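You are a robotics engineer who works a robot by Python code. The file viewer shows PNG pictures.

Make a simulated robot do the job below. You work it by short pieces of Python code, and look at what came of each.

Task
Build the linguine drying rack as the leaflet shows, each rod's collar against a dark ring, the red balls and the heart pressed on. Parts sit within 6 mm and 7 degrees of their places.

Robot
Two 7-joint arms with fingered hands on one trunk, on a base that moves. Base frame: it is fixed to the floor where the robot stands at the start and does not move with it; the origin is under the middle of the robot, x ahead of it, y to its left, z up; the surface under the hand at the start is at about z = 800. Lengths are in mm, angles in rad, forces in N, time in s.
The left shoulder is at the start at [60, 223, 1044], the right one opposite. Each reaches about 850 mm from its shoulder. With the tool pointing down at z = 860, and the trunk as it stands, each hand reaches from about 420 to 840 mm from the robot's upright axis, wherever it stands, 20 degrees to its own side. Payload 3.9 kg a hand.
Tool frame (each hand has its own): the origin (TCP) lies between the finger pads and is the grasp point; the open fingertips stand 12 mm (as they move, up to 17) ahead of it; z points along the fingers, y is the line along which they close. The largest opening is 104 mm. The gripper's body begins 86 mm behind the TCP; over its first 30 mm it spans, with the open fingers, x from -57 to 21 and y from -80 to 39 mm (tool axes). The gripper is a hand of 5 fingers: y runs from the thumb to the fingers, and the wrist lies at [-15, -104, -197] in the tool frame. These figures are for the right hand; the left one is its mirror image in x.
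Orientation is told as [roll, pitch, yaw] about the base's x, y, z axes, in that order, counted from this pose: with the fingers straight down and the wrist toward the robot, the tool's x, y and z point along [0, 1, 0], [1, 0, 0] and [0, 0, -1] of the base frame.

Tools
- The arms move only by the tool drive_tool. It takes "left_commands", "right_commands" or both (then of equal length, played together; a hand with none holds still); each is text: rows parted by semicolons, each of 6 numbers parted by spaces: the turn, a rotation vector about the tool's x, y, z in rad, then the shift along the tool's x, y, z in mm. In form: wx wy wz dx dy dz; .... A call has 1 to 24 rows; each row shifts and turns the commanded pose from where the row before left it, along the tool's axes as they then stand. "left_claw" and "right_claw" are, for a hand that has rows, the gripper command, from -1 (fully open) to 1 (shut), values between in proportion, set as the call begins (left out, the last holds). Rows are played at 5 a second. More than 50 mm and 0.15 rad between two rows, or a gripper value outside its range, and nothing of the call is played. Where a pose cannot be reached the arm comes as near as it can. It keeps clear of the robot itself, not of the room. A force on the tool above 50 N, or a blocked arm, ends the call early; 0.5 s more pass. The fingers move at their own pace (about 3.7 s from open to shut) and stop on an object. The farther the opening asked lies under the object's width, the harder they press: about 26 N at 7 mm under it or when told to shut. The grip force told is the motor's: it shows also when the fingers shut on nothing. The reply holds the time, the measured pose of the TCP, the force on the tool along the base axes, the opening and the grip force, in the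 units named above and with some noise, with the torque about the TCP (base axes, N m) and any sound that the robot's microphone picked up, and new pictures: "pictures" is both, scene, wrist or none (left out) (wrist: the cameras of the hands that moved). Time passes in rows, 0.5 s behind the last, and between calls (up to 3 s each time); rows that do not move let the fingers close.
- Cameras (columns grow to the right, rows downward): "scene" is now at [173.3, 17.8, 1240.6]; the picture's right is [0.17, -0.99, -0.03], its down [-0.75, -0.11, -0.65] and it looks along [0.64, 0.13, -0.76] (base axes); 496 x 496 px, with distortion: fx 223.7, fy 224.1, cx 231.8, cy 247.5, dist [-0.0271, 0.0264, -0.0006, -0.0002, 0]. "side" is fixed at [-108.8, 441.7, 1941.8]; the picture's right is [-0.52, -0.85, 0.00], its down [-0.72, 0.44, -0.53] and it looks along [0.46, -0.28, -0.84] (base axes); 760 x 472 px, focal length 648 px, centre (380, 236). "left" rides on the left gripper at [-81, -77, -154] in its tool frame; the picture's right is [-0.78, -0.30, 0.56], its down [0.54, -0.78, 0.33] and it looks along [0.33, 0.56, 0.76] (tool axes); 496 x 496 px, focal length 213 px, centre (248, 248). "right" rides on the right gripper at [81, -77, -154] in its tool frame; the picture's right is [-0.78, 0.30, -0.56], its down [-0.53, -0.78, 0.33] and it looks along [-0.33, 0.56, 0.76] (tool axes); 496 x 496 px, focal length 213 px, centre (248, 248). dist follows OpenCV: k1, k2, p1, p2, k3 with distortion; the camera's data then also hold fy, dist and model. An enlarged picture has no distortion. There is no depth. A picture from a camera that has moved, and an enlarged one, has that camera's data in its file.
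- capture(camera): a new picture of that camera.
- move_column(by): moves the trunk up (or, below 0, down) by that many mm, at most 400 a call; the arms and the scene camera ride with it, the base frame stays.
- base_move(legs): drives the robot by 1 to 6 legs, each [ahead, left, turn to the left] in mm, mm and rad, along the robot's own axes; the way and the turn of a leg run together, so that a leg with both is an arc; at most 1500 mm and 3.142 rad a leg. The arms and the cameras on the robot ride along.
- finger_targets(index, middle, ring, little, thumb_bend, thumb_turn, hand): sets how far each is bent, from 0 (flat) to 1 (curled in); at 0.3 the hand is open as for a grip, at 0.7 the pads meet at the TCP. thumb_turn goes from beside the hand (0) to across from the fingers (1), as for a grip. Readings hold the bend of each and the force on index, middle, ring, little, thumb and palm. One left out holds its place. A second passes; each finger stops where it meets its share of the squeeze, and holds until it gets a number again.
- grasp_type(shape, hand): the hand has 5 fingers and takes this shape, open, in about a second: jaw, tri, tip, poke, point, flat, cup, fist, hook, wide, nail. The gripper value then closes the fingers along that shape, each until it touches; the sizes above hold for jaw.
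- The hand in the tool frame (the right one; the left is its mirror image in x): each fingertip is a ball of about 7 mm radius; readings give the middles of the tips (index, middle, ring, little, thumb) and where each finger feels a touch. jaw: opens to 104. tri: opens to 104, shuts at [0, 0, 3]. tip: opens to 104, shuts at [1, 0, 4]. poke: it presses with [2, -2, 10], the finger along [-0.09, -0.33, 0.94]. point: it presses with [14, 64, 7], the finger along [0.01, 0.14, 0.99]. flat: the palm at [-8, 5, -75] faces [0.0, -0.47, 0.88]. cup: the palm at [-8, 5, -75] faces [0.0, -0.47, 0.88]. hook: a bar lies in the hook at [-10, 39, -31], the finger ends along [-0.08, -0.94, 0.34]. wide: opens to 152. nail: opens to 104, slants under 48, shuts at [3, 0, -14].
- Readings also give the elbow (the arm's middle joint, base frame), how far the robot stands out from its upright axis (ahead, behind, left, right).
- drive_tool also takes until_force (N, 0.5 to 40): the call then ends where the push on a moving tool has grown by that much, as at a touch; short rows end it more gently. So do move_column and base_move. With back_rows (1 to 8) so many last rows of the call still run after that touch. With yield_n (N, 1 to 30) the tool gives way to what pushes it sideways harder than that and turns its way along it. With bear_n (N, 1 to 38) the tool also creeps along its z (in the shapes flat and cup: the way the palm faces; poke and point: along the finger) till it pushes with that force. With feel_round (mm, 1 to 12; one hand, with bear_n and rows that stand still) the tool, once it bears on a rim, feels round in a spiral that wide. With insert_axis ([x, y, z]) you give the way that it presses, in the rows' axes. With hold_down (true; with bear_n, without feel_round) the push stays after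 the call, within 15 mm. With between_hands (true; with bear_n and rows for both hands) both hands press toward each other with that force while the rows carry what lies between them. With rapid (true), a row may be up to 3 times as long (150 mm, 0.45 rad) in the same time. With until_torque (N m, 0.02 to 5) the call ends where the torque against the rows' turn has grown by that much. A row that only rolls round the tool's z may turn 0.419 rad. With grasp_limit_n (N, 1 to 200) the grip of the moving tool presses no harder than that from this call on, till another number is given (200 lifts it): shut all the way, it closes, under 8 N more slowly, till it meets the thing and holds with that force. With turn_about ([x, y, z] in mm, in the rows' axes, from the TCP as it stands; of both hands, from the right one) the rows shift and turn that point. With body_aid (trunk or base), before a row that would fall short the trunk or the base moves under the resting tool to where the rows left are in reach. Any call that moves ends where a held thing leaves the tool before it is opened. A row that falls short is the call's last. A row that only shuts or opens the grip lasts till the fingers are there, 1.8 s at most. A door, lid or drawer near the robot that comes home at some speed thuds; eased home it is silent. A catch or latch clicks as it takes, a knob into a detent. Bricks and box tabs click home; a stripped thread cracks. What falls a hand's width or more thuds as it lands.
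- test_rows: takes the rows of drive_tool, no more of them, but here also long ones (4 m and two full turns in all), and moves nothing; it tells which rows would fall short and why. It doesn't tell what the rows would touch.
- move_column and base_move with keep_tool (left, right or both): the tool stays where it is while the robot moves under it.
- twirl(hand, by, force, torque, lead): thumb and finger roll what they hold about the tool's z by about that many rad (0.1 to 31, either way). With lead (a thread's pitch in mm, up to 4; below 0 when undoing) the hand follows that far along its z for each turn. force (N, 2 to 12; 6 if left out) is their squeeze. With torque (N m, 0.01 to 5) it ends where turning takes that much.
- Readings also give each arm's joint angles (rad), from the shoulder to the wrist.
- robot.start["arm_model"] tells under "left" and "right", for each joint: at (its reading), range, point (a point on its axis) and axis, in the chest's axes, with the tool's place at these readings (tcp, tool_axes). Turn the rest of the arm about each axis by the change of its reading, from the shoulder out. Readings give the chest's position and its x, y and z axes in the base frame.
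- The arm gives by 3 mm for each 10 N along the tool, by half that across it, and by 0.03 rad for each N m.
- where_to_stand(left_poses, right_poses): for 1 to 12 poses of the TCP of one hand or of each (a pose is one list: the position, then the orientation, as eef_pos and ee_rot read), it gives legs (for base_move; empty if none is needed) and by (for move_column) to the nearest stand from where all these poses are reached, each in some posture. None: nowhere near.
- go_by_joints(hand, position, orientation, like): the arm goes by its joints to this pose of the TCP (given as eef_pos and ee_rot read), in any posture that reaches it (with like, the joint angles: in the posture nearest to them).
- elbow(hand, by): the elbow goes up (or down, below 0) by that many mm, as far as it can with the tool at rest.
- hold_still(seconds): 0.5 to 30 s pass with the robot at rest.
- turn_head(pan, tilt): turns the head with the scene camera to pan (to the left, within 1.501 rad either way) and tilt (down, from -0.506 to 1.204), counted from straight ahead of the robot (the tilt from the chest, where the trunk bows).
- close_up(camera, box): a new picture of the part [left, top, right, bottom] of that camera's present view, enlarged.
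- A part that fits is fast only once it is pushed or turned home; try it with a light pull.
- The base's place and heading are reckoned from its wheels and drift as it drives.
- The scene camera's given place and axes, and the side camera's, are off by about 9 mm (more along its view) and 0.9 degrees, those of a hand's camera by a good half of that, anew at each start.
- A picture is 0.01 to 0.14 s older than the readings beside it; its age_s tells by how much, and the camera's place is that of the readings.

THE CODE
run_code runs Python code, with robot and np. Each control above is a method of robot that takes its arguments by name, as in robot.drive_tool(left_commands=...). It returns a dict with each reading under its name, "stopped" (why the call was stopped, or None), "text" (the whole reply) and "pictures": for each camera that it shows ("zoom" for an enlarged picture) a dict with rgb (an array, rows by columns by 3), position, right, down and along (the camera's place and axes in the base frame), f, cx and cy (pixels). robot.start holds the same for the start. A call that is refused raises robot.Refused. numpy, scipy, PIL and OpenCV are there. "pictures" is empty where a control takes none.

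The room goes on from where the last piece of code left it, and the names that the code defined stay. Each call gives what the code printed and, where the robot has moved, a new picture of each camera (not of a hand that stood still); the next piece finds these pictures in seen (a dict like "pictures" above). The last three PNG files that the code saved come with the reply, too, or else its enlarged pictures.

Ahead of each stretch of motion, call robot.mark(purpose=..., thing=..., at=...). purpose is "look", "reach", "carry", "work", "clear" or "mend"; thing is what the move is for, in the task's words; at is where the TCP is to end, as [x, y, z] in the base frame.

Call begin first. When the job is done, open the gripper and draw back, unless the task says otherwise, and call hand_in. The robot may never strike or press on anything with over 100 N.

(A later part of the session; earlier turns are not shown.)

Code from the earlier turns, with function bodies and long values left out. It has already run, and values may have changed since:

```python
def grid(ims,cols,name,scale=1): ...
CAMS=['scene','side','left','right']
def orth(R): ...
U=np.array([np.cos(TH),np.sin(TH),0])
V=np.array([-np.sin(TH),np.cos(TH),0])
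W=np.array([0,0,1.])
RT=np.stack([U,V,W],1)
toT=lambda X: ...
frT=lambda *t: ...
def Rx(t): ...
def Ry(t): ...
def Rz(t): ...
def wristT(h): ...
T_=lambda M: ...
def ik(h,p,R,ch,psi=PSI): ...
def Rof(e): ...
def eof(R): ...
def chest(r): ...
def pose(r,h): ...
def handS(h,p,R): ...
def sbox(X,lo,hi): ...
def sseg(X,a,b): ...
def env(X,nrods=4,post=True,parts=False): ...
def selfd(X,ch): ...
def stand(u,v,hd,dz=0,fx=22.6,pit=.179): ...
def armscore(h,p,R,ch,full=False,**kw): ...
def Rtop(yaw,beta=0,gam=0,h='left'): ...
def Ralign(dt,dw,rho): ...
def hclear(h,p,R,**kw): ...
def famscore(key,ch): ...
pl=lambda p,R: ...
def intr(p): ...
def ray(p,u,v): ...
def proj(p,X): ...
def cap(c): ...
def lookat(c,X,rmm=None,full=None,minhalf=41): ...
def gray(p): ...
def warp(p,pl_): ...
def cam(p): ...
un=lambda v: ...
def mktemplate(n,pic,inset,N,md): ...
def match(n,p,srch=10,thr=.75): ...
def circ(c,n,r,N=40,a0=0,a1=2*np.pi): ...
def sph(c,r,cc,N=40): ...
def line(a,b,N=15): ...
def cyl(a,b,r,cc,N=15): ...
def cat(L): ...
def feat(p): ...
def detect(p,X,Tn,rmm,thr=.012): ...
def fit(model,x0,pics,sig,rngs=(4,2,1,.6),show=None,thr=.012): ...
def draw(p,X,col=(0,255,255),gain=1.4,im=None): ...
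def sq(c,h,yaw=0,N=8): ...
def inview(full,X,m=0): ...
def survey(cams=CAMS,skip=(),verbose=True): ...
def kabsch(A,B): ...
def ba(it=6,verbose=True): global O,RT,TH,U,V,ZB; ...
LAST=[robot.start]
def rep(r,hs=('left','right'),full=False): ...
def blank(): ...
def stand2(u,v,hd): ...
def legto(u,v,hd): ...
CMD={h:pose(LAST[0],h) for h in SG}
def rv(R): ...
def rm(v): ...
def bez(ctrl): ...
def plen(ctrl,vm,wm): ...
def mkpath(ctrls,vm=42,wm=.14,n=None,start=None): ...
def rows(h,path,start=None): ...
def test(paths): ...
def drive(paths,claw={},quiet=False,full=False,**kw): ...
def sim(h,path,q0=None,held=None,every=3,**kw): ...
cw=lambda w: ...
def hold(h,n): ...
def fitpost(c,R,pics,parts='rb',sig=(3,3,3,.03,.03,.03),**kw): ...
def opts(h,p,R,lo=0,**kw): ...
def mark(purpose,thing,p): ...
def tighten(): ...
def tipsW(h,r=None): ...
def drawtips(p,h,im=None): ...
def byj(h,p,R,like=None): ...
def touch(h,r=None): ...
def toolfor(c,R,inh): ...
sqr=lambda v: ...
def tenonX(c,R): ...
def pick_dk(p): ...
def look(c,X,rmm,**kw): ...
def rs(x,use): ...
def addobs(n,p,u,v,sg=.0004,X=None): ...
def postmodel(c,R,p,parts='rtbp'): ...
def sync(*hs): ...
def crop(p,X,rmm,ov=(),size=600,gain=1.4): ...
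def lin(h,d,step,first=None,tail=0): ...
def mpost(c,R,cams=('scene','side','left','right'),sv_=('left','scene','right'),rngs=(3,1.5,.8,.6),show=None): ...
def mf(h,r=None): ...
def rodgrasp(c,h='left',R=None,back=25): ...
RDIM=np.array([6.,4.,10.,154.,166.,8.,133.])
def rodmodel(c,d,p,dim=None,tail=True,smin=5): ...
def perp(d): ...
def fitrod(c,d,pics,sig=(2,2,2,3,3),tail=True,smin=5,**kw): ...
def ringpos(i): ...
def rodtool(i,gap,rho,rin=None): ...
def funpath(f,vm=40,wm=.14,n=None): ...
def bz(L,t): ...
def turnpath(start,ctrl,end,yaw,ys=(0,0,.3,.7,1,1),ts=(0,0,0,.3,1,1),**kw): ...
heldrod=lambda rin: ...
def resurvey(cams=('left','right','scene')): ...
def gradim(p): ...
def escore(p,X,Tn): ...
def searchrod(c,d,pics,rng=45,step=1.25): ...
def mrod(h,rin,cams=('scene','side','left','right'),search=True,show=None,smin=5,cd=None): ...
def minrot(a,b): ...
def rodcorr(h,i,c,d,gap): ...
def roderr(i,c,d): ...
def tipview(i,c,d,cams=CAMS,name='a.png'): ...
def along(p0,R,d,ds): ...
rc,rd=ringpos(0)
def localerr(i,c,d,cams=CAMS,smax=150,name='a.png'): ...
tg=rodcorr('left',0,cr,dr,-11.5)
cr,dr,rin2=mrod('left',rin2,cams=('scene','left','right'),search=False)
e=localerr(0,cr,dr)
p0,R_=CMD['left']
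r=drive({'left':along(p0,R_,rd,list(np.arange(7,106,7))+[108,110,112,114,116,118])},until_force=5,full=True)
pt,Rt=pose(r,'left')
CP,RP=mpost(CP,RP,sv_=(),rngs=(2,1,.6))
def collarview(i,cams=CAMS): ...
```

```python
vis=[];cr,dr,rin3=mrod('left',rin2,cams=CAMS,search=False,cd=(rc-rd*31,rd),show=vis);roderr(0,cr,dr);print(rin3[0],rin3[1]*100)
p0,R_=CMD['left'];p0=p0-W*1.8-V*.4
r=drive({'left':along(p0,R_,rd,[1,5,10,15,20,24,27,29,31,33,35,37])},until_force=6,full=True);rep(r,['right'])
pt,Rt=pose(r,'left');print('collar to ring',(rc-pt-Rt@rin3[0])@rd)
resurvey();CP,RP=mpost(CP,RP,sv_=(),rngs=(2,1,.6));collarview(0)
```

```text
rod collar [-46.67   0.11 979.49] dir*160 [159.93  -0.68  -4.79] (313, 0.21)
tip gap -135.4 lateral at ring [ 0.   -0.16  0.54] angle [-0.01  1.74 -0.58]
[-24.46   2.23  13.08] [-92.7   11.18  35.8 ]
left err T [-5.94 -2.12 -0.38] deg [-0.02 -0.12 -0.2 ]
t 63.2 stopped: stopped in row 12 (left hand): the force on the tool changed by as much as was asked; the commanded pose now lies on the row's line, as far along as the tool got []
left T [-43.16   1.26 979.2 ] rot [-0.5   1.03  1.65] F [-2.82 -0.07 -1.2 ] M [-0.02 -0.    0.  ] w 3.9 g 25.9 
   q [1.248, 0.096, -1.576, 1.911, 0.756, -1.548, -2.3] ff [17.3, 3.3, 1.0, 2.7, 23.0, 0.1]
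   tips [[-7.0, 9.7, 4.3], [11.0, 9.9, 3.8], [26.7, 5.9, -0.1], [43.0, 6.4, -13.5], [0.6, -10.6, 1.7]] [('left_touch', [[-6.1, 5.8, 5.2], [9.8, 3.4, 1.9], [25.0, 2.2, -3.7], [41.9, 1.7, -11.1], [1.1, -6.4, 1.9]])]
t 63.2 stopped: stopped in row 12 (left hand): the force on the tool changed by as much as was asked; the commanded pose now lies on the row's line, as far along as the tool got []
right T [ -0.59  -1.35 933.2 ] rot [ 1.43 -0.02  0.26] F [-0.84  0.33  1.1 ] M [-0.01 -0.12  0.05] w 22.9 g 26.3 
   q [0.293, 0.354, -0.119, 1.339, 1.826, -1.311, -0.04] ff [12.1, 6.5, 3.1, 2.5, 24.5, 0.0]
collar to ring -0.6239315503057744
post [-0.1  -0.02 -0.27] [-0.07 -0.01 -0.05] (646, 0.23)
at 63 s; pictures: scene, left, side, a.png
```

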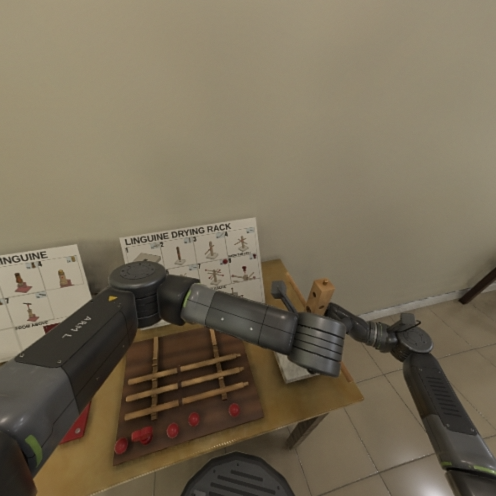

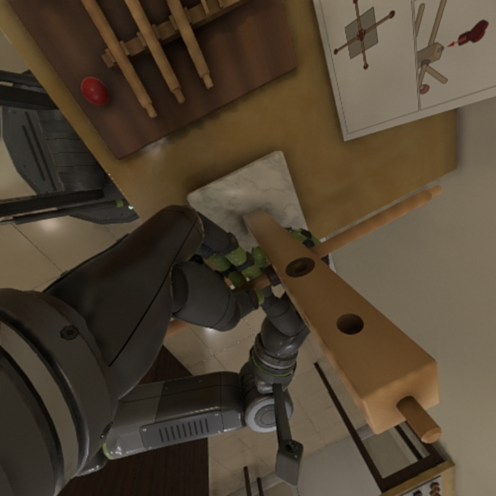

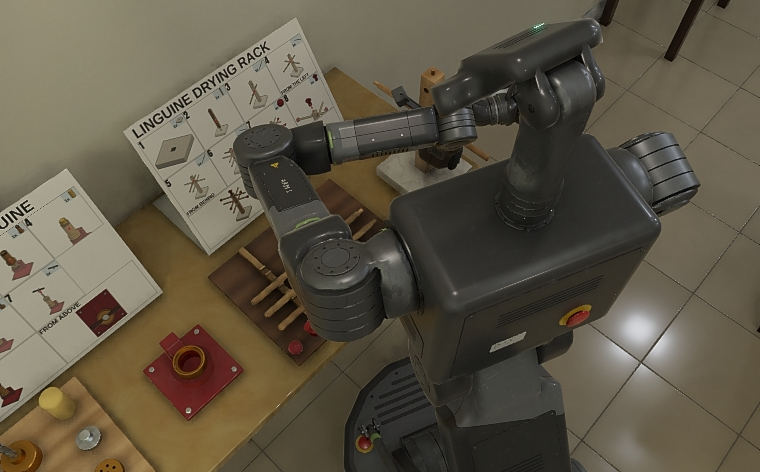

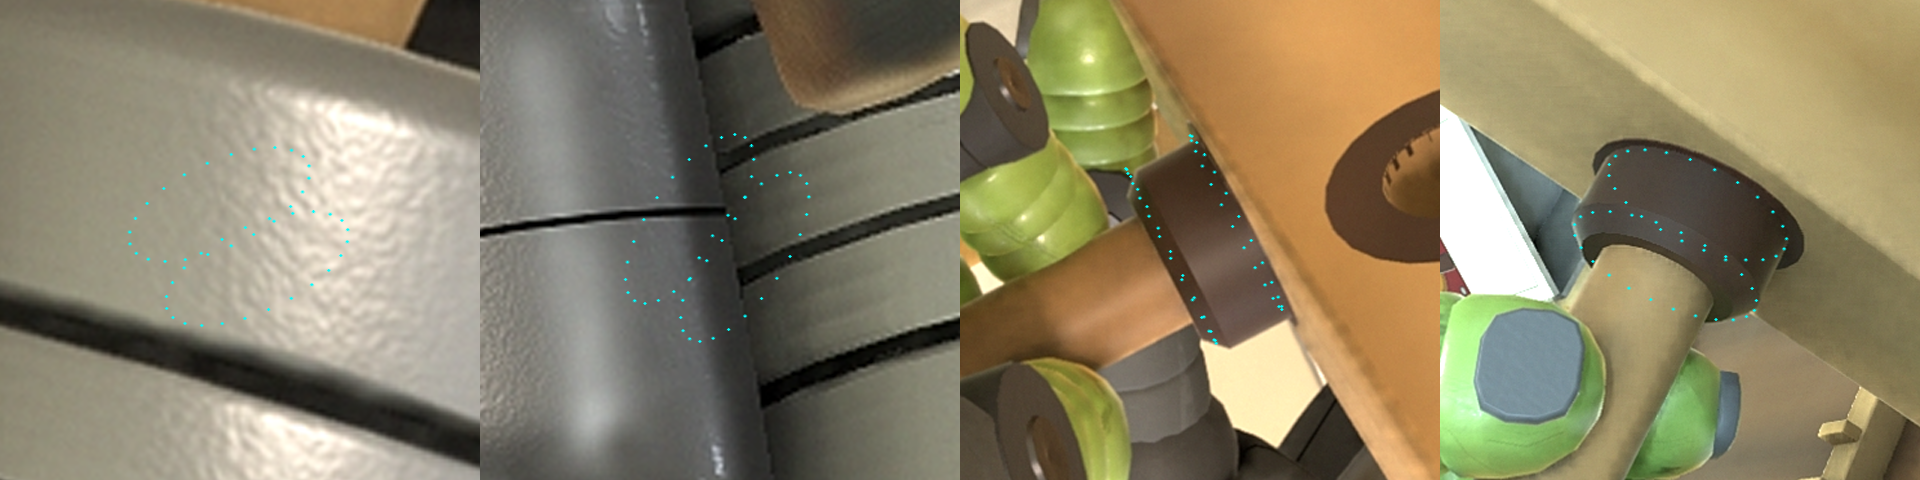

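```python
RHOLD=CMD['right']
def ramp(h,ds): 
    p,R=CMD[h];return [(p+np.asarray(d),R) for d in ds]
s=np.linspace(1/6,1,6)
r=drive({'left':ramp('left',[rd*9*x for x in s]),'right':ramp('right',[-rd*3.5*x-W*5*min(1,2*x) for x in s])},full=True)
resurvey();c_,R__=mpost(CP,RP,sv_=(),rngs=(3,2,1,.6));collarview(0)
```

```text
left err T [-7.56  0.7   0.58] deg [-0.04  0.43 -0.4 ]
right err T [ 3.84 -0.46  3.04] deg [-0.13 -1.55 -0.12]
t 64.6 stopped: None []
left T [-41.87   2.02 979.8 ] rot [-0.49  1.03  1.66] F [-12.45  -0.08  -1.9 ] M [0.02 0.04 0.02] w 3.9 g 25.4 
   q [1.251, 0.103, -1.574, 1.906, 0.766, -1.534, -2.314] ff [18.8, 3.8, 1.8, 2.5, 23.7, 0.0]
   tips [[-7.0, 9.7, 4.3], [11.0, 9.9, 3.8], [28.0, 5.8, 0.7], [42.6, 5.4, -12.5], [0.6, -10.7, 1.6]] [('left_touch', [[-5.8, 5.3, 5.1], [10.6, 3.2, 1.9], [25.6, 1.8, -2.8], [42.9, 0.8, -11.9], [1.8, -6.1, 2.2]])]
right T [ -1.49  -1.45 931.3 ] rot [ 1.43 -0.03  0.26] F [8.12 1.34 5.4 ] M [-0.06 -0.22  0.02] w 22.9 g 25.8 
   q [0.29, 0.353, -0.113, 1.335, 1.833, -1.311, -0.054] ff [15.0, 8.6, 4.4, 3.3, 21.4, 0.0]
   tips [[5.4, 21.1, 3.8], [-11.4, 21.0, 3.1], [-26.7, 21.2, 0.8], [-41.6, 17.2, -12.9], [0.3, -20.9, 3.1]] [('right_touch', [[5.6, 16.5, 3.0], [-10.7, 15.9, 4.3], [-27.0, 15.4, 0.4], [-41.7, 15.4, -9.2], [1.4, -15.5, 2.9]])]
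post [ 0.3   0.05 -0.17] [-0.02 -0.01  0.24] (643, 0.21)
at 65 s; pictures: scene, side, a.png
```

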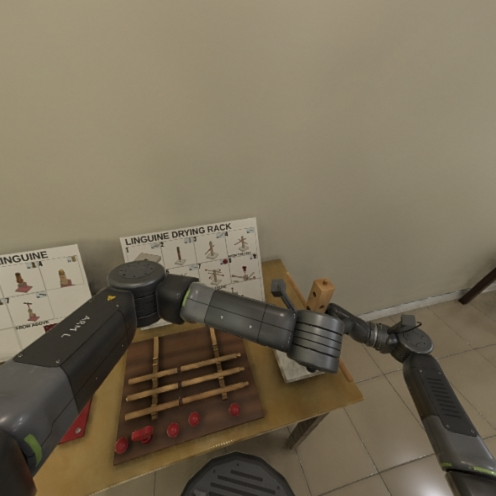

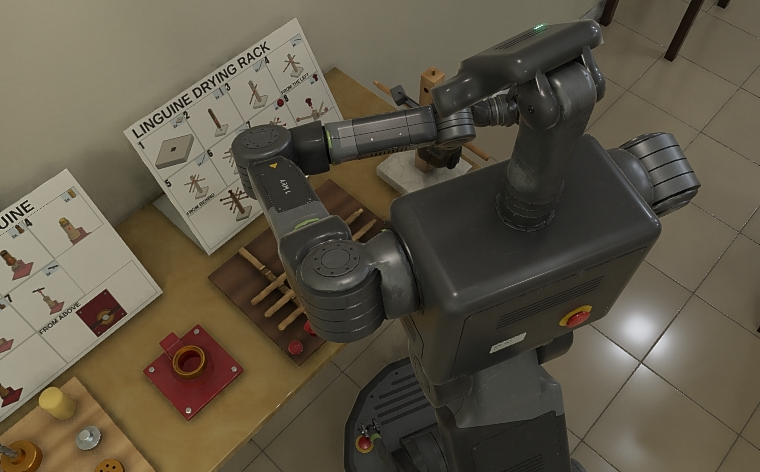

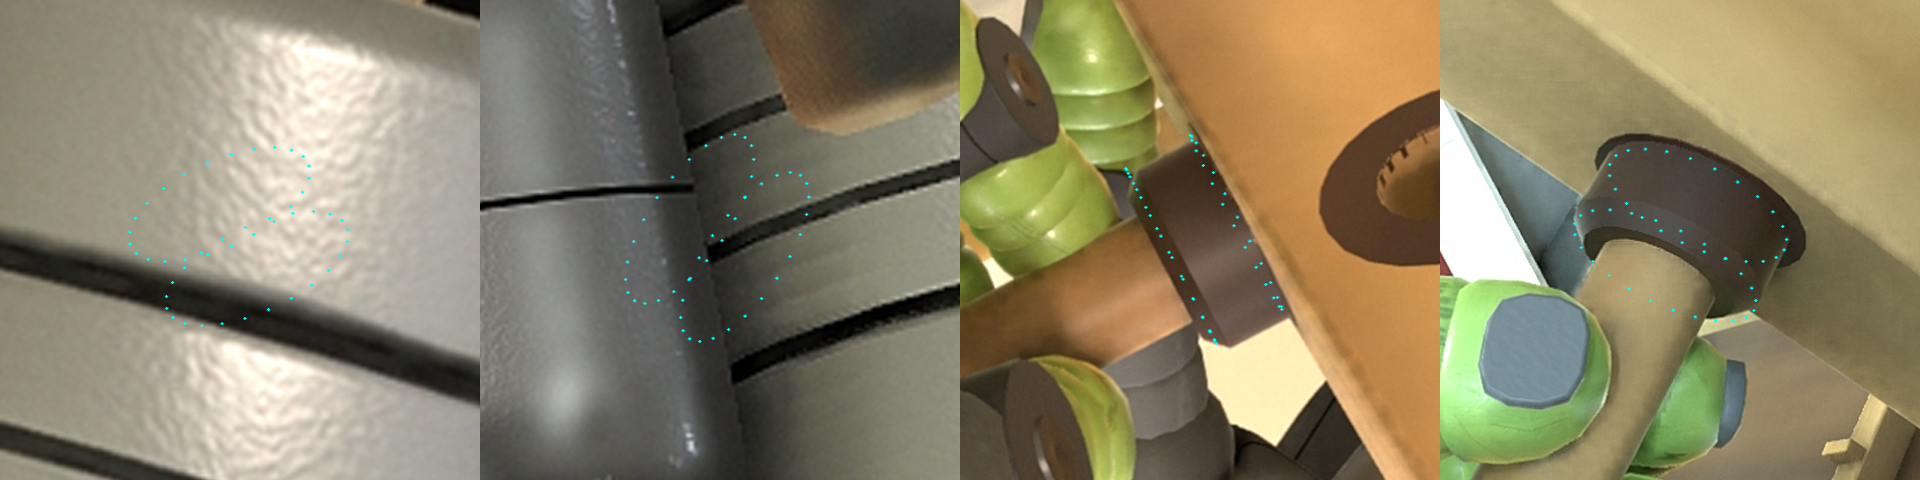

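```python
s=np.linspace(1/4,1,4)
r=drive({'left':ramp('left',[rd*6.5*x-W*.7*x for x in s]),'right':ramp('right',[-rd*4*x-W*4*x for x in s])},full=True)
resurvey();c_,R__=mpost(CP,RP,sv_=(),rngs=(3,2,1,.6));collarview(0)
```

```text
left err T [-9.18  0.71  1.97] deg [-0.09  0.46 -0.45]
right err T [ 5.88 -0.43  5.95] deg [-0.13 -2.18 -0.52]
t 65.9 stopped: None []
left T [-36.88   2.09 980.5 ] rot [-0.49  1.03  1.66] F [-17.39   1.56   0.  ] M [0.01 0.05 0.05] w 4.4 g 26.5 
   q [1.253, 0.112, -1.571, 1.899, 0.773, -1.518, -2.33] ff [17.7, 6.0, 3.2, 0.5, 24.8, 0.0]
   tips [[-4.9, 9.3, 4.6], [12.6, 9.5, 3.4], [26.9, 6.2, -0.1], [43.2, 6.6, -12.5], [4.5, -11.1, 2.1]] [('left_touch', [[-4.6, 6.0, 5.1], [11.1, 5.1, 2.0], [26.3, 2.7, -2.6], [42.0, 2.5, -12.1], [3.9, -6.8, 2.0]])]
right T [ -3.35  -1.42 930.2 ] rot [ 1.43 -0.04  0.25] F [12.74  1.56 11.4 ] M [-0.19 -0.47 -0.15] w 24.3 g 26.0 
   q [0.279, 0.351, -0.108, 1.339, 1.838, -1.307, -0.07] ff [15.5, 10.2, 5.0, 5.2, 21.3, 0.0]
   tips [[5.8, 22.6, 4.1], [-11.1, 22.9, 4.5], [-28.0, 22.4, 0.8], [-42.2, 18.5, -11.8], [2.0, -17.8, 2.4]] [('right_touch', [[6.0, 19.3, 3.9], [-11.0, 19.3, 4.4], [-26.4, 18.4, 0.2], [-41.9, 18.8, -8.1], [1.5, -12.8, 1.9]])]
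post [ 0.24 -0.5  -0.4 ] [-0.12  0.02  0.14] (637, 0.24)
at 66 s; pictures: scene, left, side, a.png
```

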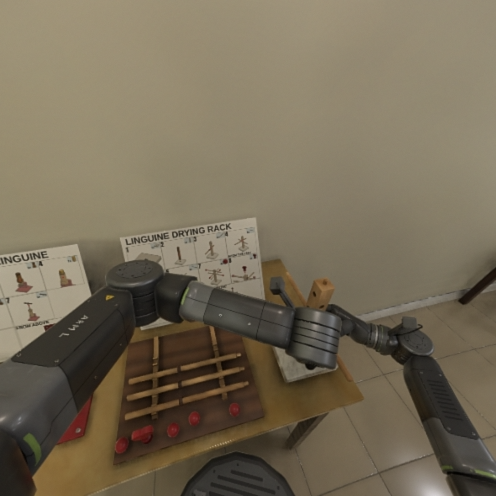

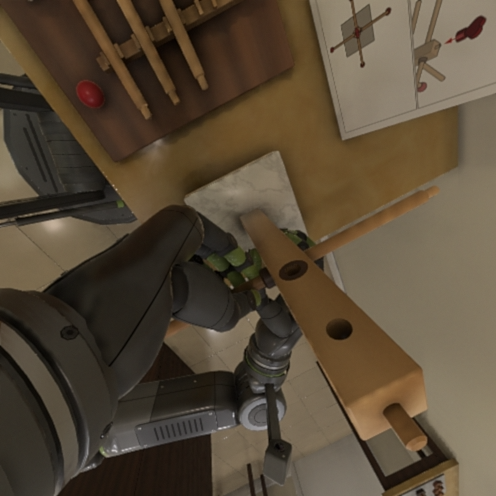

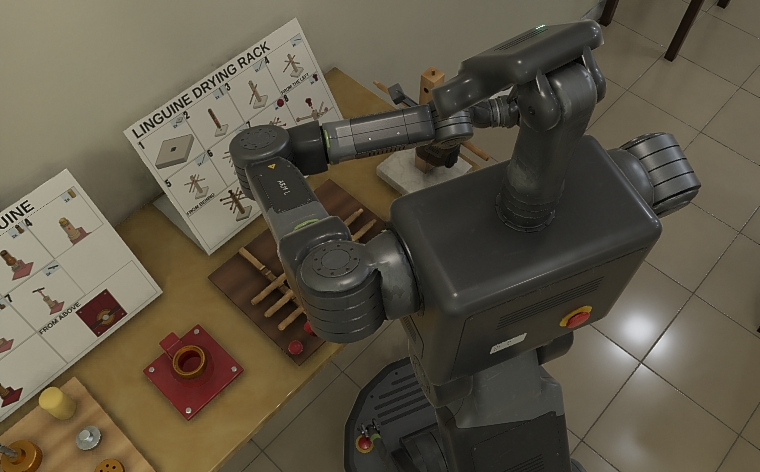

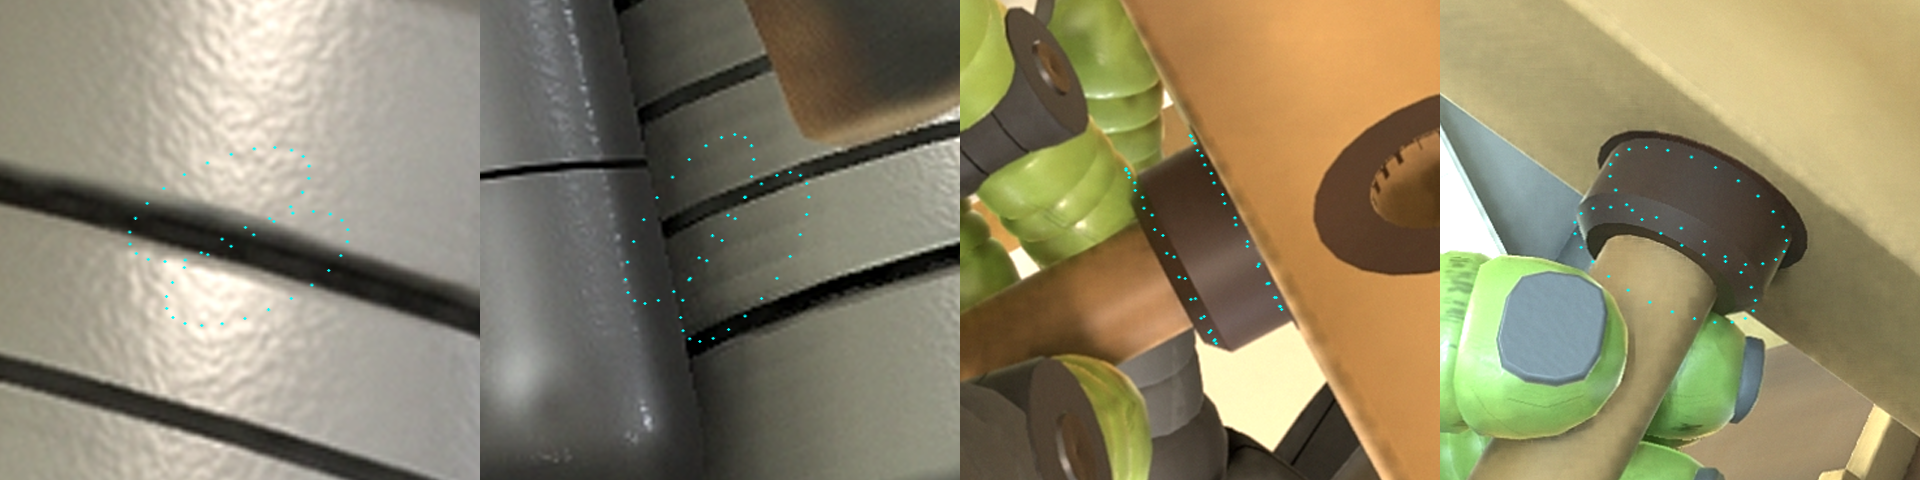

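```python
s=np.linspace(1/5,1,5);dR=RHOLD[0]-rd*1-W*2-CMD['right'][0]
r=drive({'left':ramp('left',[-rd*13*x+W*1*x for x in s]+[-rd*15.5+W,-rd*17.5+W,-rd*17.5+W,-rd*17.5+W]),'right':ramp('right',[dR*x for x in s]+[dR]*4)},full=True);print(mf('left'),mf('right'))
resurvey();CP,RP=mpost(CP,RP,sv_=(),rngs=(3,2,1,.6));collarview(0)
```

```text
left err T [ 2.49 -1.26  0.1 ] deg [-0.19 -0.09  0.37]
right err T [ 2.39 -0.03  0.53] deg [-0.3  -1.32 -0.01]
t 68.0 stopped: None []
left T [-42.79   0.03 979.6 ] rot [-0.51  1.03  1.66] F [ 2.23 -1.32 -2.3 ] M [-0.02 -0.06  0.08] w 4.7 g 26.2 
   q [1.253, 0.091, -1.578, 1.909, 0.756, -1.552, -2.293] ff [17.2, 5.7, 2.6, 1.2, 22.8, 0.0]
   tips [[-6.2, 11.1, 4.4], [12.6, 9.5, 3.4], [27.1, 4.3, 0.4], [41.9, 6.6, -13.1], [-0.7, -9.6, 1.5]] [('left_touch', [[-6.4, 7.7, 4.4], [10.3, 5.0, 1.2], [24.3, 2.1, -4.8], [40.5, 2.2, -14.0], [0.4, -4.4, 2.1]])]
right T [ -0.41  -0.98 931.8 ] rot [ 1.43 -0.02  0.26] F [-1.9   1.03  5.3 ] M [-0.15 -0.21 -0.05] w 23.6 g 25.7 
   q [0.286, 0.354, -0.113, 1.344, 1.829, -1.311, -0.049] ff [12.8, 6.7, 2.9, 3.9, 25.8, 0.0]
   tips [[6.1, 21.3, 4.0], [-11.1, 21.1, 3.8], [-29.0, 20.8, 1.1], [-42.6, 16.7, -11.8], [0.7, -20.6, 3.6]] [('right_touch', [[5.4, 16.9, 4.6], [-10.7, 15.7, 4.0], [-26.9, 16.0, 1.3], [-41.4, 16.0, -9.0], [1.1, -15.6, 2.9]])]
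[ 1.15 -0.74 -3.04] [-1.99  0.69  4.52]
post [-0.11 -0.11 -0.06] [-0.12  0.    0.2 ] (633, 0.21)
at 68 s; pictures: scene, left, side, a.png
```

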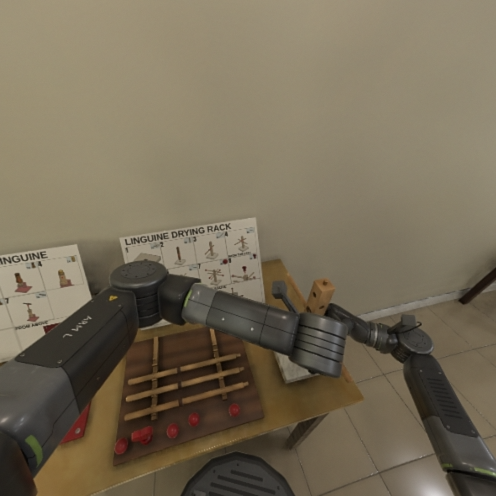

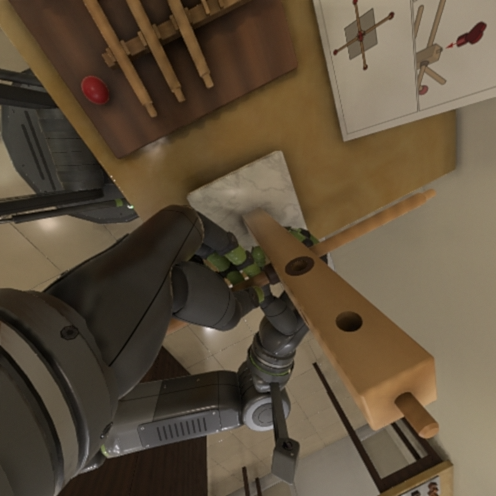

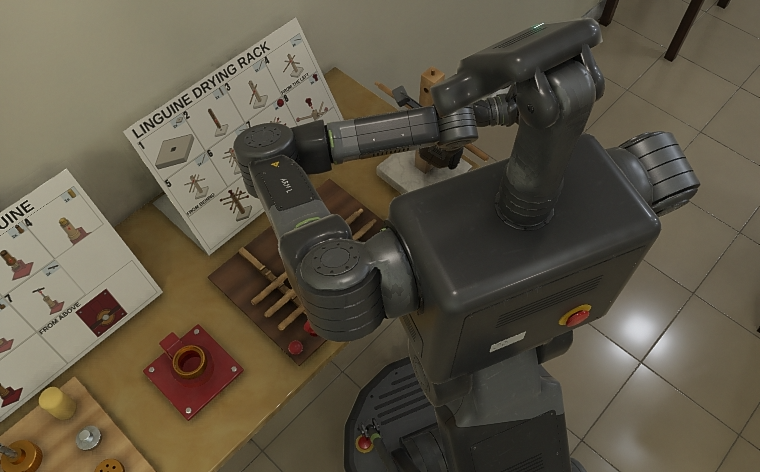

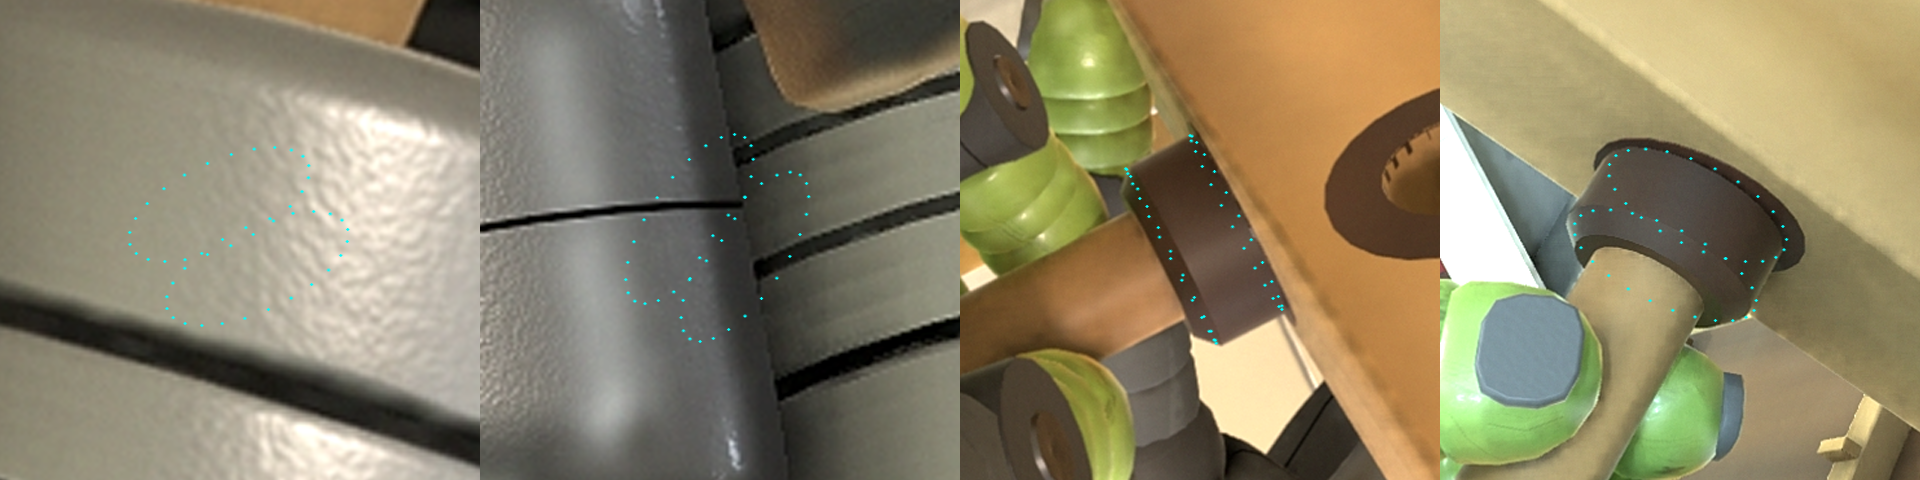

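```python
r=drive({'left':ramp('left',[rd*2-W*1,rd*4-W*1.6,rd*5-W*1.6])},quiet=True);rep(r,['left'])
p0,R0_=CMD['left'];p0=p0-rd*1.5;back=un(-R0_[:,2]-rd*(-R0_[:,2]@rd))-rd*.15
mark('clear','first rod',p0+back*35)
Rr=Rtop(0,-14,0,'left');pg=rodgrasp(frT(20.6,341.4,826.5))
pa1={'left':[(p0+rd*1.5,R0_),(p0+rd*1.5,R0_),(p0,R0_)]+[(p0+back*d,R0_) for d in(5,17,35)]}
pa2={'left':turnpath(pa1['left'][-1],[p0+back*120,frT(0,280,980),frT(30,367,930)],(pg+W*35,Rr),270,ys=(0,.1,.4,.75,1),ts=(0,.5,1,1,1),wm=.145)}
sim('left',pa1['left']+pa2['left'],nrods=1,every=3);test({'left':pa1['left'][-1:]+pa2['left']})
r=drive(pa1,{'left':cw(22)},quiet=True);rep(r)
resurvey();CP,RP=mpost(CP,RP,sv_=(),rngs=(2,1,.6));collarview(0)
```

```text
t 68.8 stopped: None []
left T [-40.71   1.56 979.8 ] rot [-0.51  1.03  1.65] F [-2.96 -0.24 -0.6 ] M [ 0.   -0.02  0.05] w 4.1 g 25.4 
   q [1.251, 0.096, -1.58, 1.906, 0.757, -1.541, -2.302] ff [15.5, 5.1, 3.0, 1.5, 23.9, 0.0]
0 T [-40.   1. 978.] q [ 1.22  0.11 -1.55  1.9   0.74 -1.55 -2.34] dq 0.03 arm 69 hand rod1 4 
3 T [-43.   6. 980.] q [ 1.22  0.11 -1.55  1.92  0.74 -1.56 -2.33] dq 0.02 arm 67 hand rod1 6 
6 T [-48.  40. 998.] q [ 1.25  0.14 -1.52  2.03  0.82 -1.69 -2.26] dq 0.07 arm 48 hand post 30 
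9 T [ -47.   87. 1007.] q [ 1.45  0.06 -1.58  1.92  1.24 -1.82 -1.91] dq 0.15 arm 27 hand post 57 
12 T [ -39.  132. 1005.] q [ 1.53  0.08 -1.62  1.81  1.56 -1.82 -1.65] dq 0.08 arm 28 hand post 92 
15 T [-29. 174. 998.] q [ 1.52  0.2  -1.62  1.73  1.75 -1.77 -1.44] dq 0.07 arm 35 hand post 82 
18 T [-19. 213. 987.] q [ 1.49  0.38 -1.62  1.72  1.89 -1.66 -1.24] dq 0.07 arm 52 hand post 107 
21 T [ -9. 248. 975.] q [ 1.45  0.6  -1.61  1.76  1.96 -1.49 -1.06] dq 0.08 arm 77 hand post 147 
24 T [ -0. 280. 961.] q [ 1.38  0.83 -1.58  1.85  1.96 -1.29 -0.86] dq 0.08 arm 99 hand table 155 
27 T [  8. 307. 946.] q [ 1.23  1.06 -1.49  1.97  1.87 -1.07 -0.61] dq 0.09 arm 82 hand table 142 
30 T [ 15. 330. 930.] q [ 0.92  1.25 -1.25  2.1   1.63 -0.86 -0.25] dq 0.14 arm 61 hand table 126 
33 T [ 19. 348. 912.] q [ 0.63  1.37 -1.1   2.24  1.17 -0.65  0.37] dq 0.24 arm 41 hand table 110 
36 T [ 22. 360. 893.] q [ 0.26  1.36 -0.86  2.35  0.52 -0.76  1.15] dq 0.26 arm 24 hand table 91 
39 T [ 21. 367. 872.] q [ 0.11  1.2  -0.81  2.41  0.16 -1.13  1.62] dq 0.14 arm 16 hand table 70 
41 T [ 21. 367. 865.] q [ 0.11  1.13 -0.84  2.41  0.08 -1.27  1.72] dq 0.06 arm 16 hand table 62 
every row is in reach
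left fingertips at the last pose, as now bent (base frame): [[538.0, 254.0, 863.0], [532.0, 268.0, 860.0], [523.0, 283.0, 859.0], [522.0, 299.0, 867.0], [516.0, 254.0, 864.0]]
t 71.4 stopped: None []
left T [-46.78  33.   995.9 ] rot [-0.5   1.03  1.65] F [-0.02  0.32  0.3 ] M [ 0.01  0.03 -0.03] w 24.5 g 0.1 
   q [1.271, 0.162, -1.562, 2.042, 0.782, -1.6, -2.26] ff [0.0, 0.0, 0.0, 0.1, 0.1, 0.1]
right T [ -0.47  -1.26 931.5 ] rot [ 1.43 -0.02  0.26] F [-0.31  0.39  3.6 ] M [-0.1  -0.24 -0.08] w 22.7 g 26.1 
   q [0.286, 0.354, -0.113, 1.34, 1.829, -1.311, -0.049] ff [12.7, 6.5, 3.4, 3.2, 24.5, 0.0]
post [ 0.29  0.43 -0.1 ] [ 0.07 -0.05  0.35] (604, 0.21)
at 71 s; pictures: scene, left, side, a.png
```

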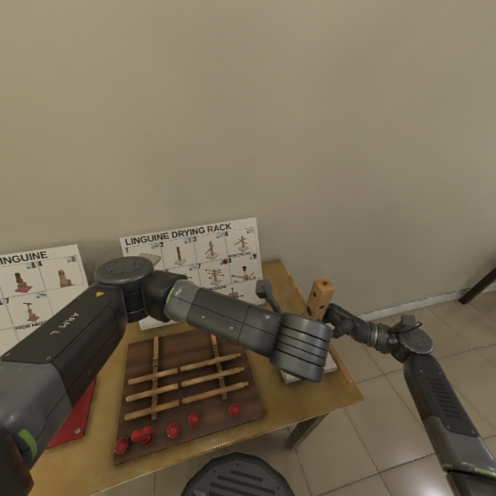

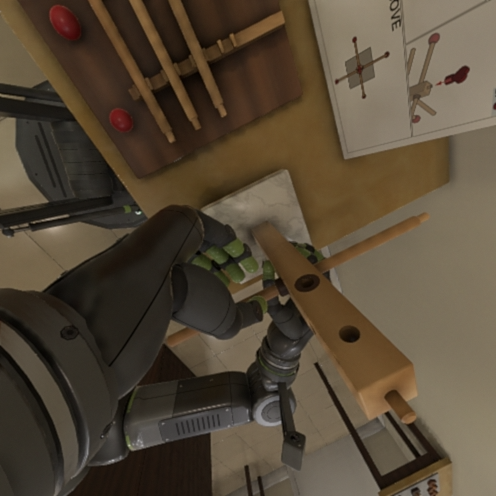

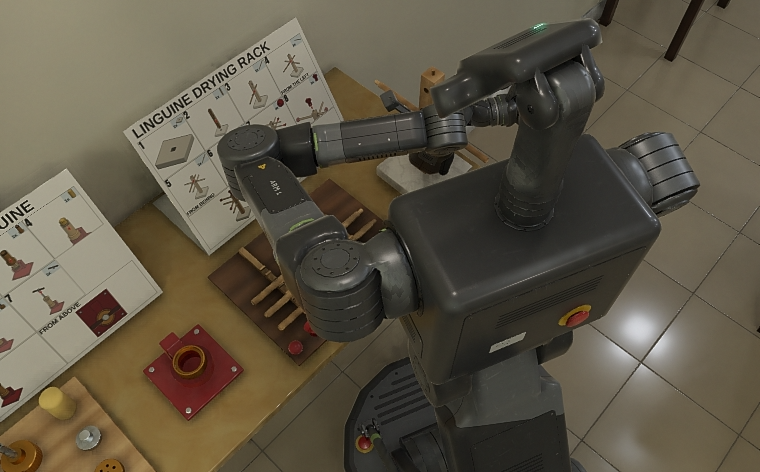

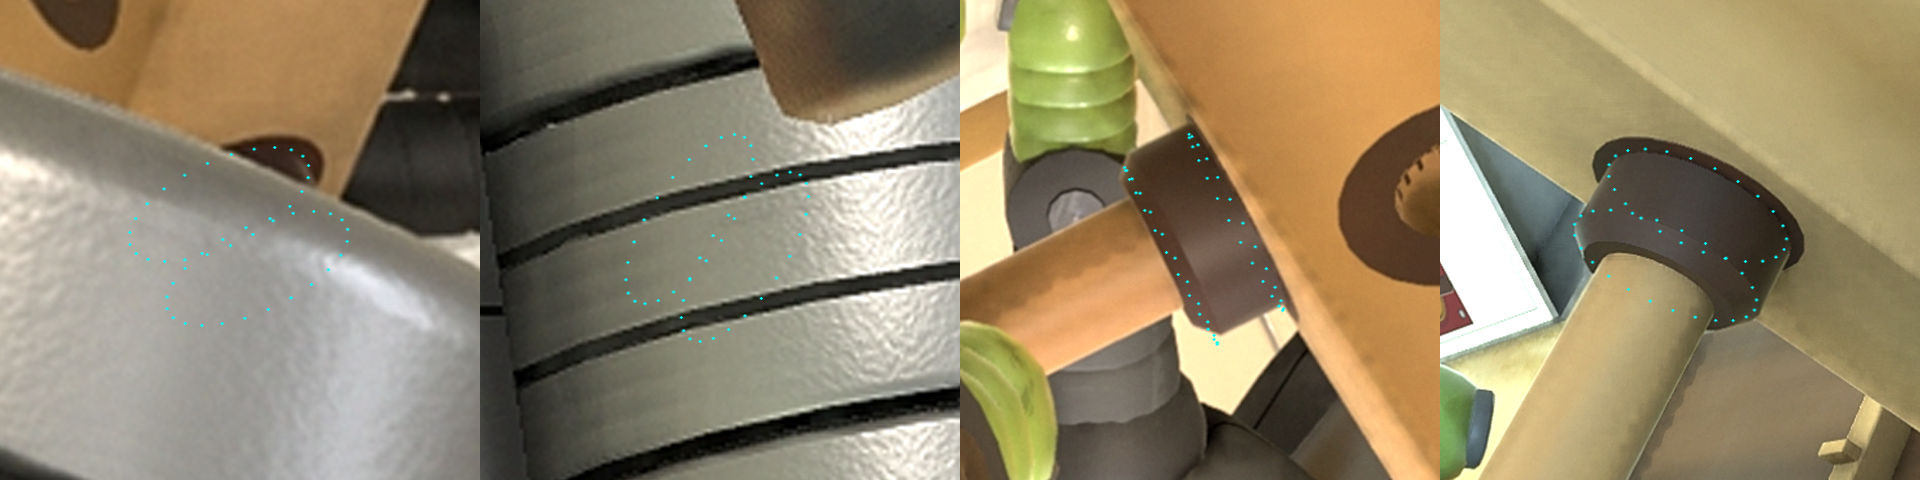

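```python
mark('reach','second rod',pg)
r=drive(pa2,full=True);rep(r,['right']);print(toT(r['left_elbow']))
resurvey()
vis=[];cr=frT(20.5,341.4,826.5);pics=[look(k,[cr+V*135,cr-V*168],15) for k in['scene','left']]+[look('right',[cr,cr-V*166],10),look('side',[cr,cr-V*166],10)]
cr,dr=fitrod(cr,-V,pics,rngs=(3,1.5,.8,.6),tail=False,show=vis);print(toT(cr),dr@RT*160,fit.q)
def truepose(h):
    """TCP pose corrected by the hand camera's last survey"""
    p=pick_dk(cap(h));c1,R1=cam(p);p2=dict(p);p2['dk']=0;c0,R0c=cam(p2);pt,Rt=pose(LAST[0],h);Q=R1@R0c.T;return c1+Q@(pt-c0),Q@Rt
print(toT(truepose('left')[0]))
grid([sqr(v) for v in vis],4,'a.png')
```

```text
left err T [-0.13  1.41  1.62] deg [-0.17  0.06 -0.03]
left err T [-1.18 -0.35  1.9 ] deg [0.08 0.06 0.12]
t 80.2 stopped: None []
left T [ 19.41 366.88 866.6 ] rot [-0.24  0.    0.26] F [-0.26  0.17 -0.3 ] M [-0.   -0.01  0.  ] w 24.5 g 0.1 
   q [0.672, 1.215, -1.48, 2.424, 0.073, -1.279, 1.988] ff [0.0, 0.0, 0.1, 0.0, 0.1, 0.1]
   tips [[-6.4, 18.3, 4.2], [11.5, 18.1, 4.3], [26.9, 17.7, 0.3], [42.9, 21.4, -12.2], [-0.2, -18.6, 1.7]] []
t 80.2 stopped: None []
right T [ -0.49  -1.   931.5 ] rot [ 1.42 -0.02  0.26] F [-1.52 -2.59  2.9 ] M [-0.13 -0.26 -0.06] w 23.2 g 25.7 
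   q [0.288, 0.356, -0.113, 1.34, 1.827, -1.312, -0.051] ff [11.6, 6.5, 2.8, 5.5, 24.6, 0.0]
[ -54.97  718.31 1142.  ]
[ 18.38 340.7  827.13] [   0.47 -160.     -0.71] (362, 0.17)
[ 19.46 367.39 866.34]
at 80 s; pictures: scene, left, side, a.png
```

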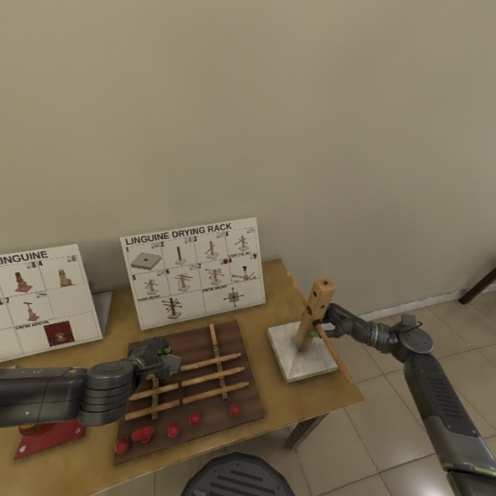

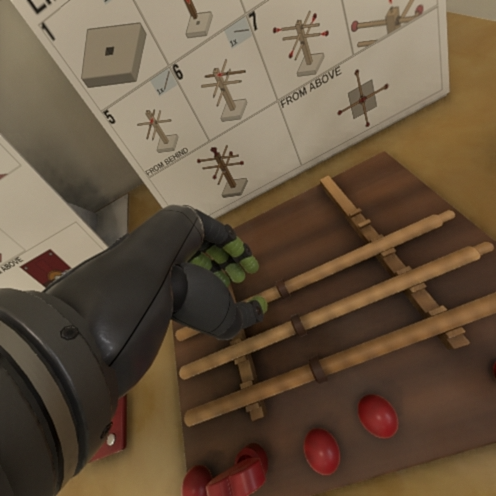

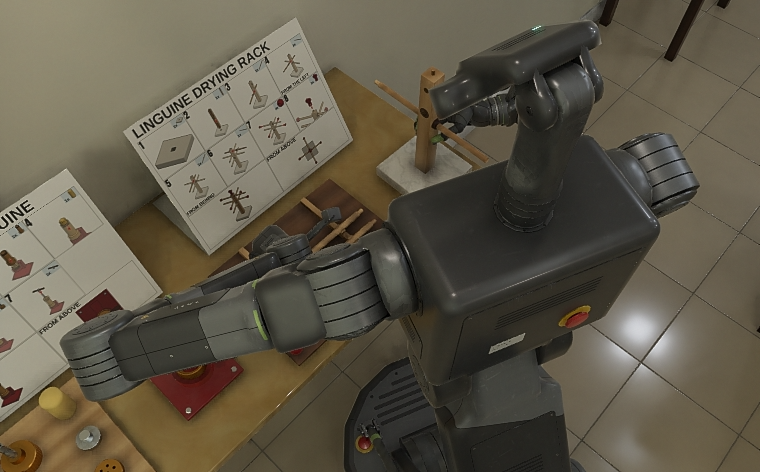

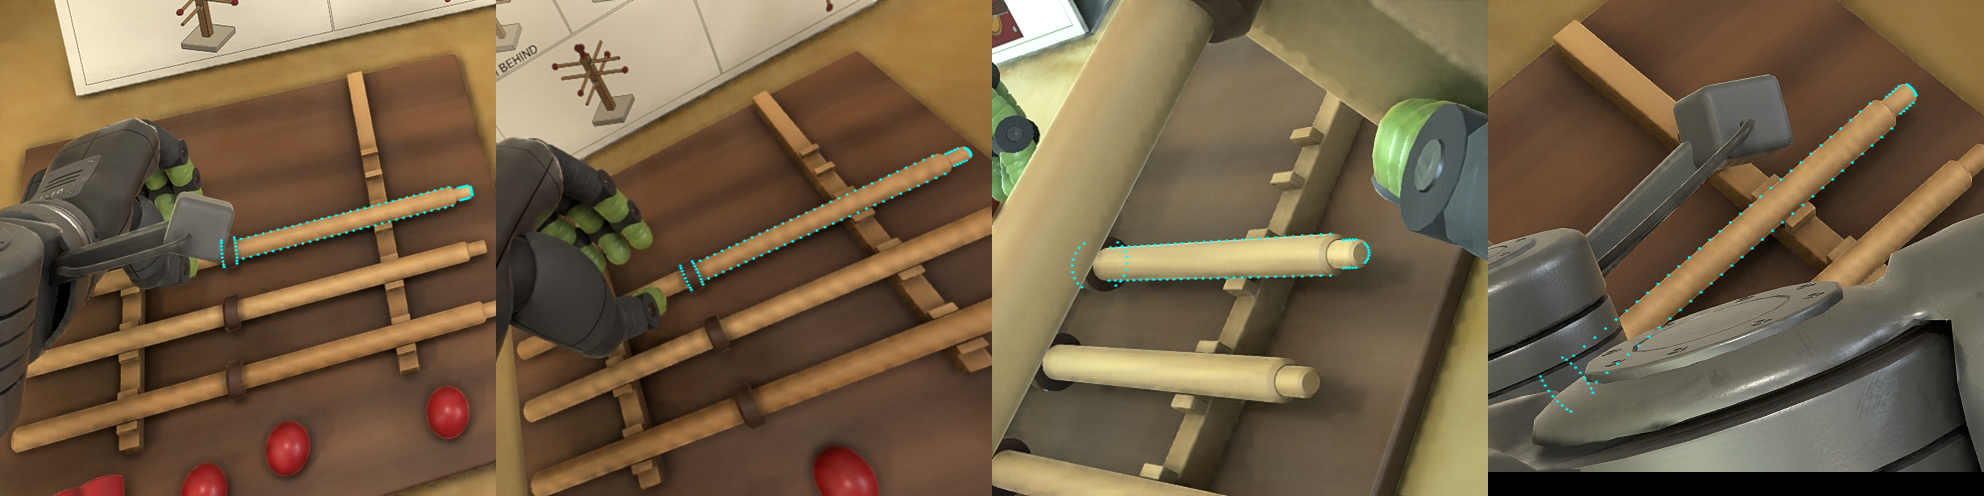

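```python
RDIM[5]=7.6
cr=frT(19.0,340.8,826.7);pg=rodgrasp(cr+U*.7);CMD['left']=truepose('left')
mark('reach','second rod',pg)
r=drive(mkpath({'left':[(pg+W*15,Rr),(pg,Rr)]},vm=13),quiet=True);rep(r,['left'])
if not r['stopped'] and np.linalg.norm(r['left_force'])<3:
    r=drive({'left':hold('left',2)},{'left':1},full=True)
pt,Rt=pose(LAST[0],'left');RIN=((cr-pt)@Rt,Rt.T@-V)
RSET=(np.array([-24.3,2,12.]),un([-.94,.07,.33]))
for rho in(-40,-20):
    tg=rodtool(1,18,rho,RSET);pa=mkpath({'left':[(pg+W*80,Rr),(tg[0]+V*40-W*30+U*20,tg[1]),tg]},vm=32)
    print(rho);q=sim('left',pa['left']+[rodtool(1,g,rho,RSET) for g in(-60,-120,-166)],held=heldrod(RSET),nrods=1,every=2);test(pa)
```

```text
t 81.5 stopped: None []
left T [ 21.18 367.08 829.5 ] rot [-0.24  0.    0.27] F [ 0.7  -0.08 -0.3 ] M [ 0.    0.01 -0.03] w 24.5 g 0.0 
   q [0.606, 1.168, -1.501, 2.327, -0.017, -1.225, 2.025] ff [0.0, 0.1, 0.0, 0.0, 0.1, 0.0]
left err T [1.75 0.72 1.8 ] deg [-0.04 -0.06 -0.34]
t 83.5 stopped: None []
left T [ 21.45 367.32 831.7 ] rot [-0.24 -0.    0.26] F [2.67 1.46 2.5 ] M [-0.1  -0.02 -0.24] w 4.7 g 26.0 
   q [0.609, 1.175, -1.501, 2.327, -0.017, -1.215, 2.019] ff [12.6, 7.2, 2.8, 3.4, 23.3, 0.0]
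   tips [[-4.6, 7.4, 2.4], [12.2, 7.8, 4.1], [26.5, 7.4, -0.4], [42.7, 8.7, -12.1], [-0.1, -13.0, 2.4]] [('left_touch', [[-4.2, 2.4, 5.0], [11.9, 2.6, 2.2], [26.7, 3.0, -1.6], [46.7, 6.7, -5.5], [0.0, -8.1, 3.7]])]
-40
0 T [ 20. 366. 844.] q [ 0.66  1.19 -1.51  2.36  0.03 -1.23  2.01] dq 0.05 arm 24 hand table 41 held table 22
2 T [ 19. 346. 896.] q [ 0.8   1.21 -1.4   2.43  0.41 -1.27  1.89] dq 0.22 arm 12 hand table 90 held table 77
4 T [ 18. 311. 940.] q [ 0.82  1.11 -1.12  2.37  0.86 -1.37  1.73] dq 0.21 arm 21 hand table 128 held post 100
6 T [ 13. 270. 978.] q [ 0.86  0.95 -0.95  2.23  1.16 -1.52  1.67] dq 0.13 arm 42 hand table 160 held post 58
8 T [   4.  234. 1006.] q [ 0.93  0.82 -0.92  2.15  1.29 -1.61  1.71] dq 0.06 arm 55 hand table 184 held post 22
10 T [   1.  149. 1011.] q [ 1.02  0.55 -1.    1.97  1.21 -1.66  1.79] dq 0.25 arm 52 hand post 119 held post -22
12 T [   2.   43. 1011.] q [ 1.15  0.26 -1.11  1.65  1.15 -1.6   1.8 ] dq 0.15 arm 60 hand post 15 held post -18
every row is in reach
left fingertips at the last pose, as now bent (base frame): [[550.0, 113.0, 1006.0], [544.0, 126.0, 1000.0], [540.0, 141.0, 998.0], [540.0, 161.0, 1002.0], [534.0, 114.0, 1018.0]]
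-20
0 T [ 20. 366. 844.] q [ 0.65  1.19 -1.52  2.36  0.02 -1.23  2.02] dq 0.04 arm 24 hand table 42 held table 22
2 T [ 19. 346. 896.] q [ 0.78  1.2  -1.43  2.45  0.28 -1.31  1.93] dq 0.15 arm 9 hand table 92 held table 78
4 T [ 17. 311. 941.] q [ 0.78  1.1  -1.18  2.47  0.59 -1.42  1.82] dq 0.15 arm 7 hand table 132 held post 100
6 T [ 12. 270. 979.] q [ 0.82  0.94 -1.    2.42  0.81 -1.58  1.77] dq 0.10 arm 14 hand table 167 held post 58
8 T [   3.  234. 1007.] q [ 0.91  0.79 -0.98  2.37  0.91 -1.69  1.81] dq 0.07 arm 22 hand table 193 held post 22
10 T [   0.  149. 1011.] q [ 1.    0.5  -1.06  2.17  0.84 -1.78  1.86] dq 0.27 arm 35 hand post 119 held post -22
12 T [   1.   43. 1011.] q [ 1.12  0.22 -1.17  1.84  0.79 -1.72  1.87] dq 0.15 arm 43 hand post 15 held post -18
every row is in reach
left fingertips at the last pose, as now bent (base frame): [[551.0, 113.0, 1008.0], [547.0, 127.0, 1002.0], [543.0, 142.0, 1000.0], [541.0, 161.0, 1005.0], [531.0, 113.0, 1014.0]]
at 84 s; pictures: scene, left, side
```

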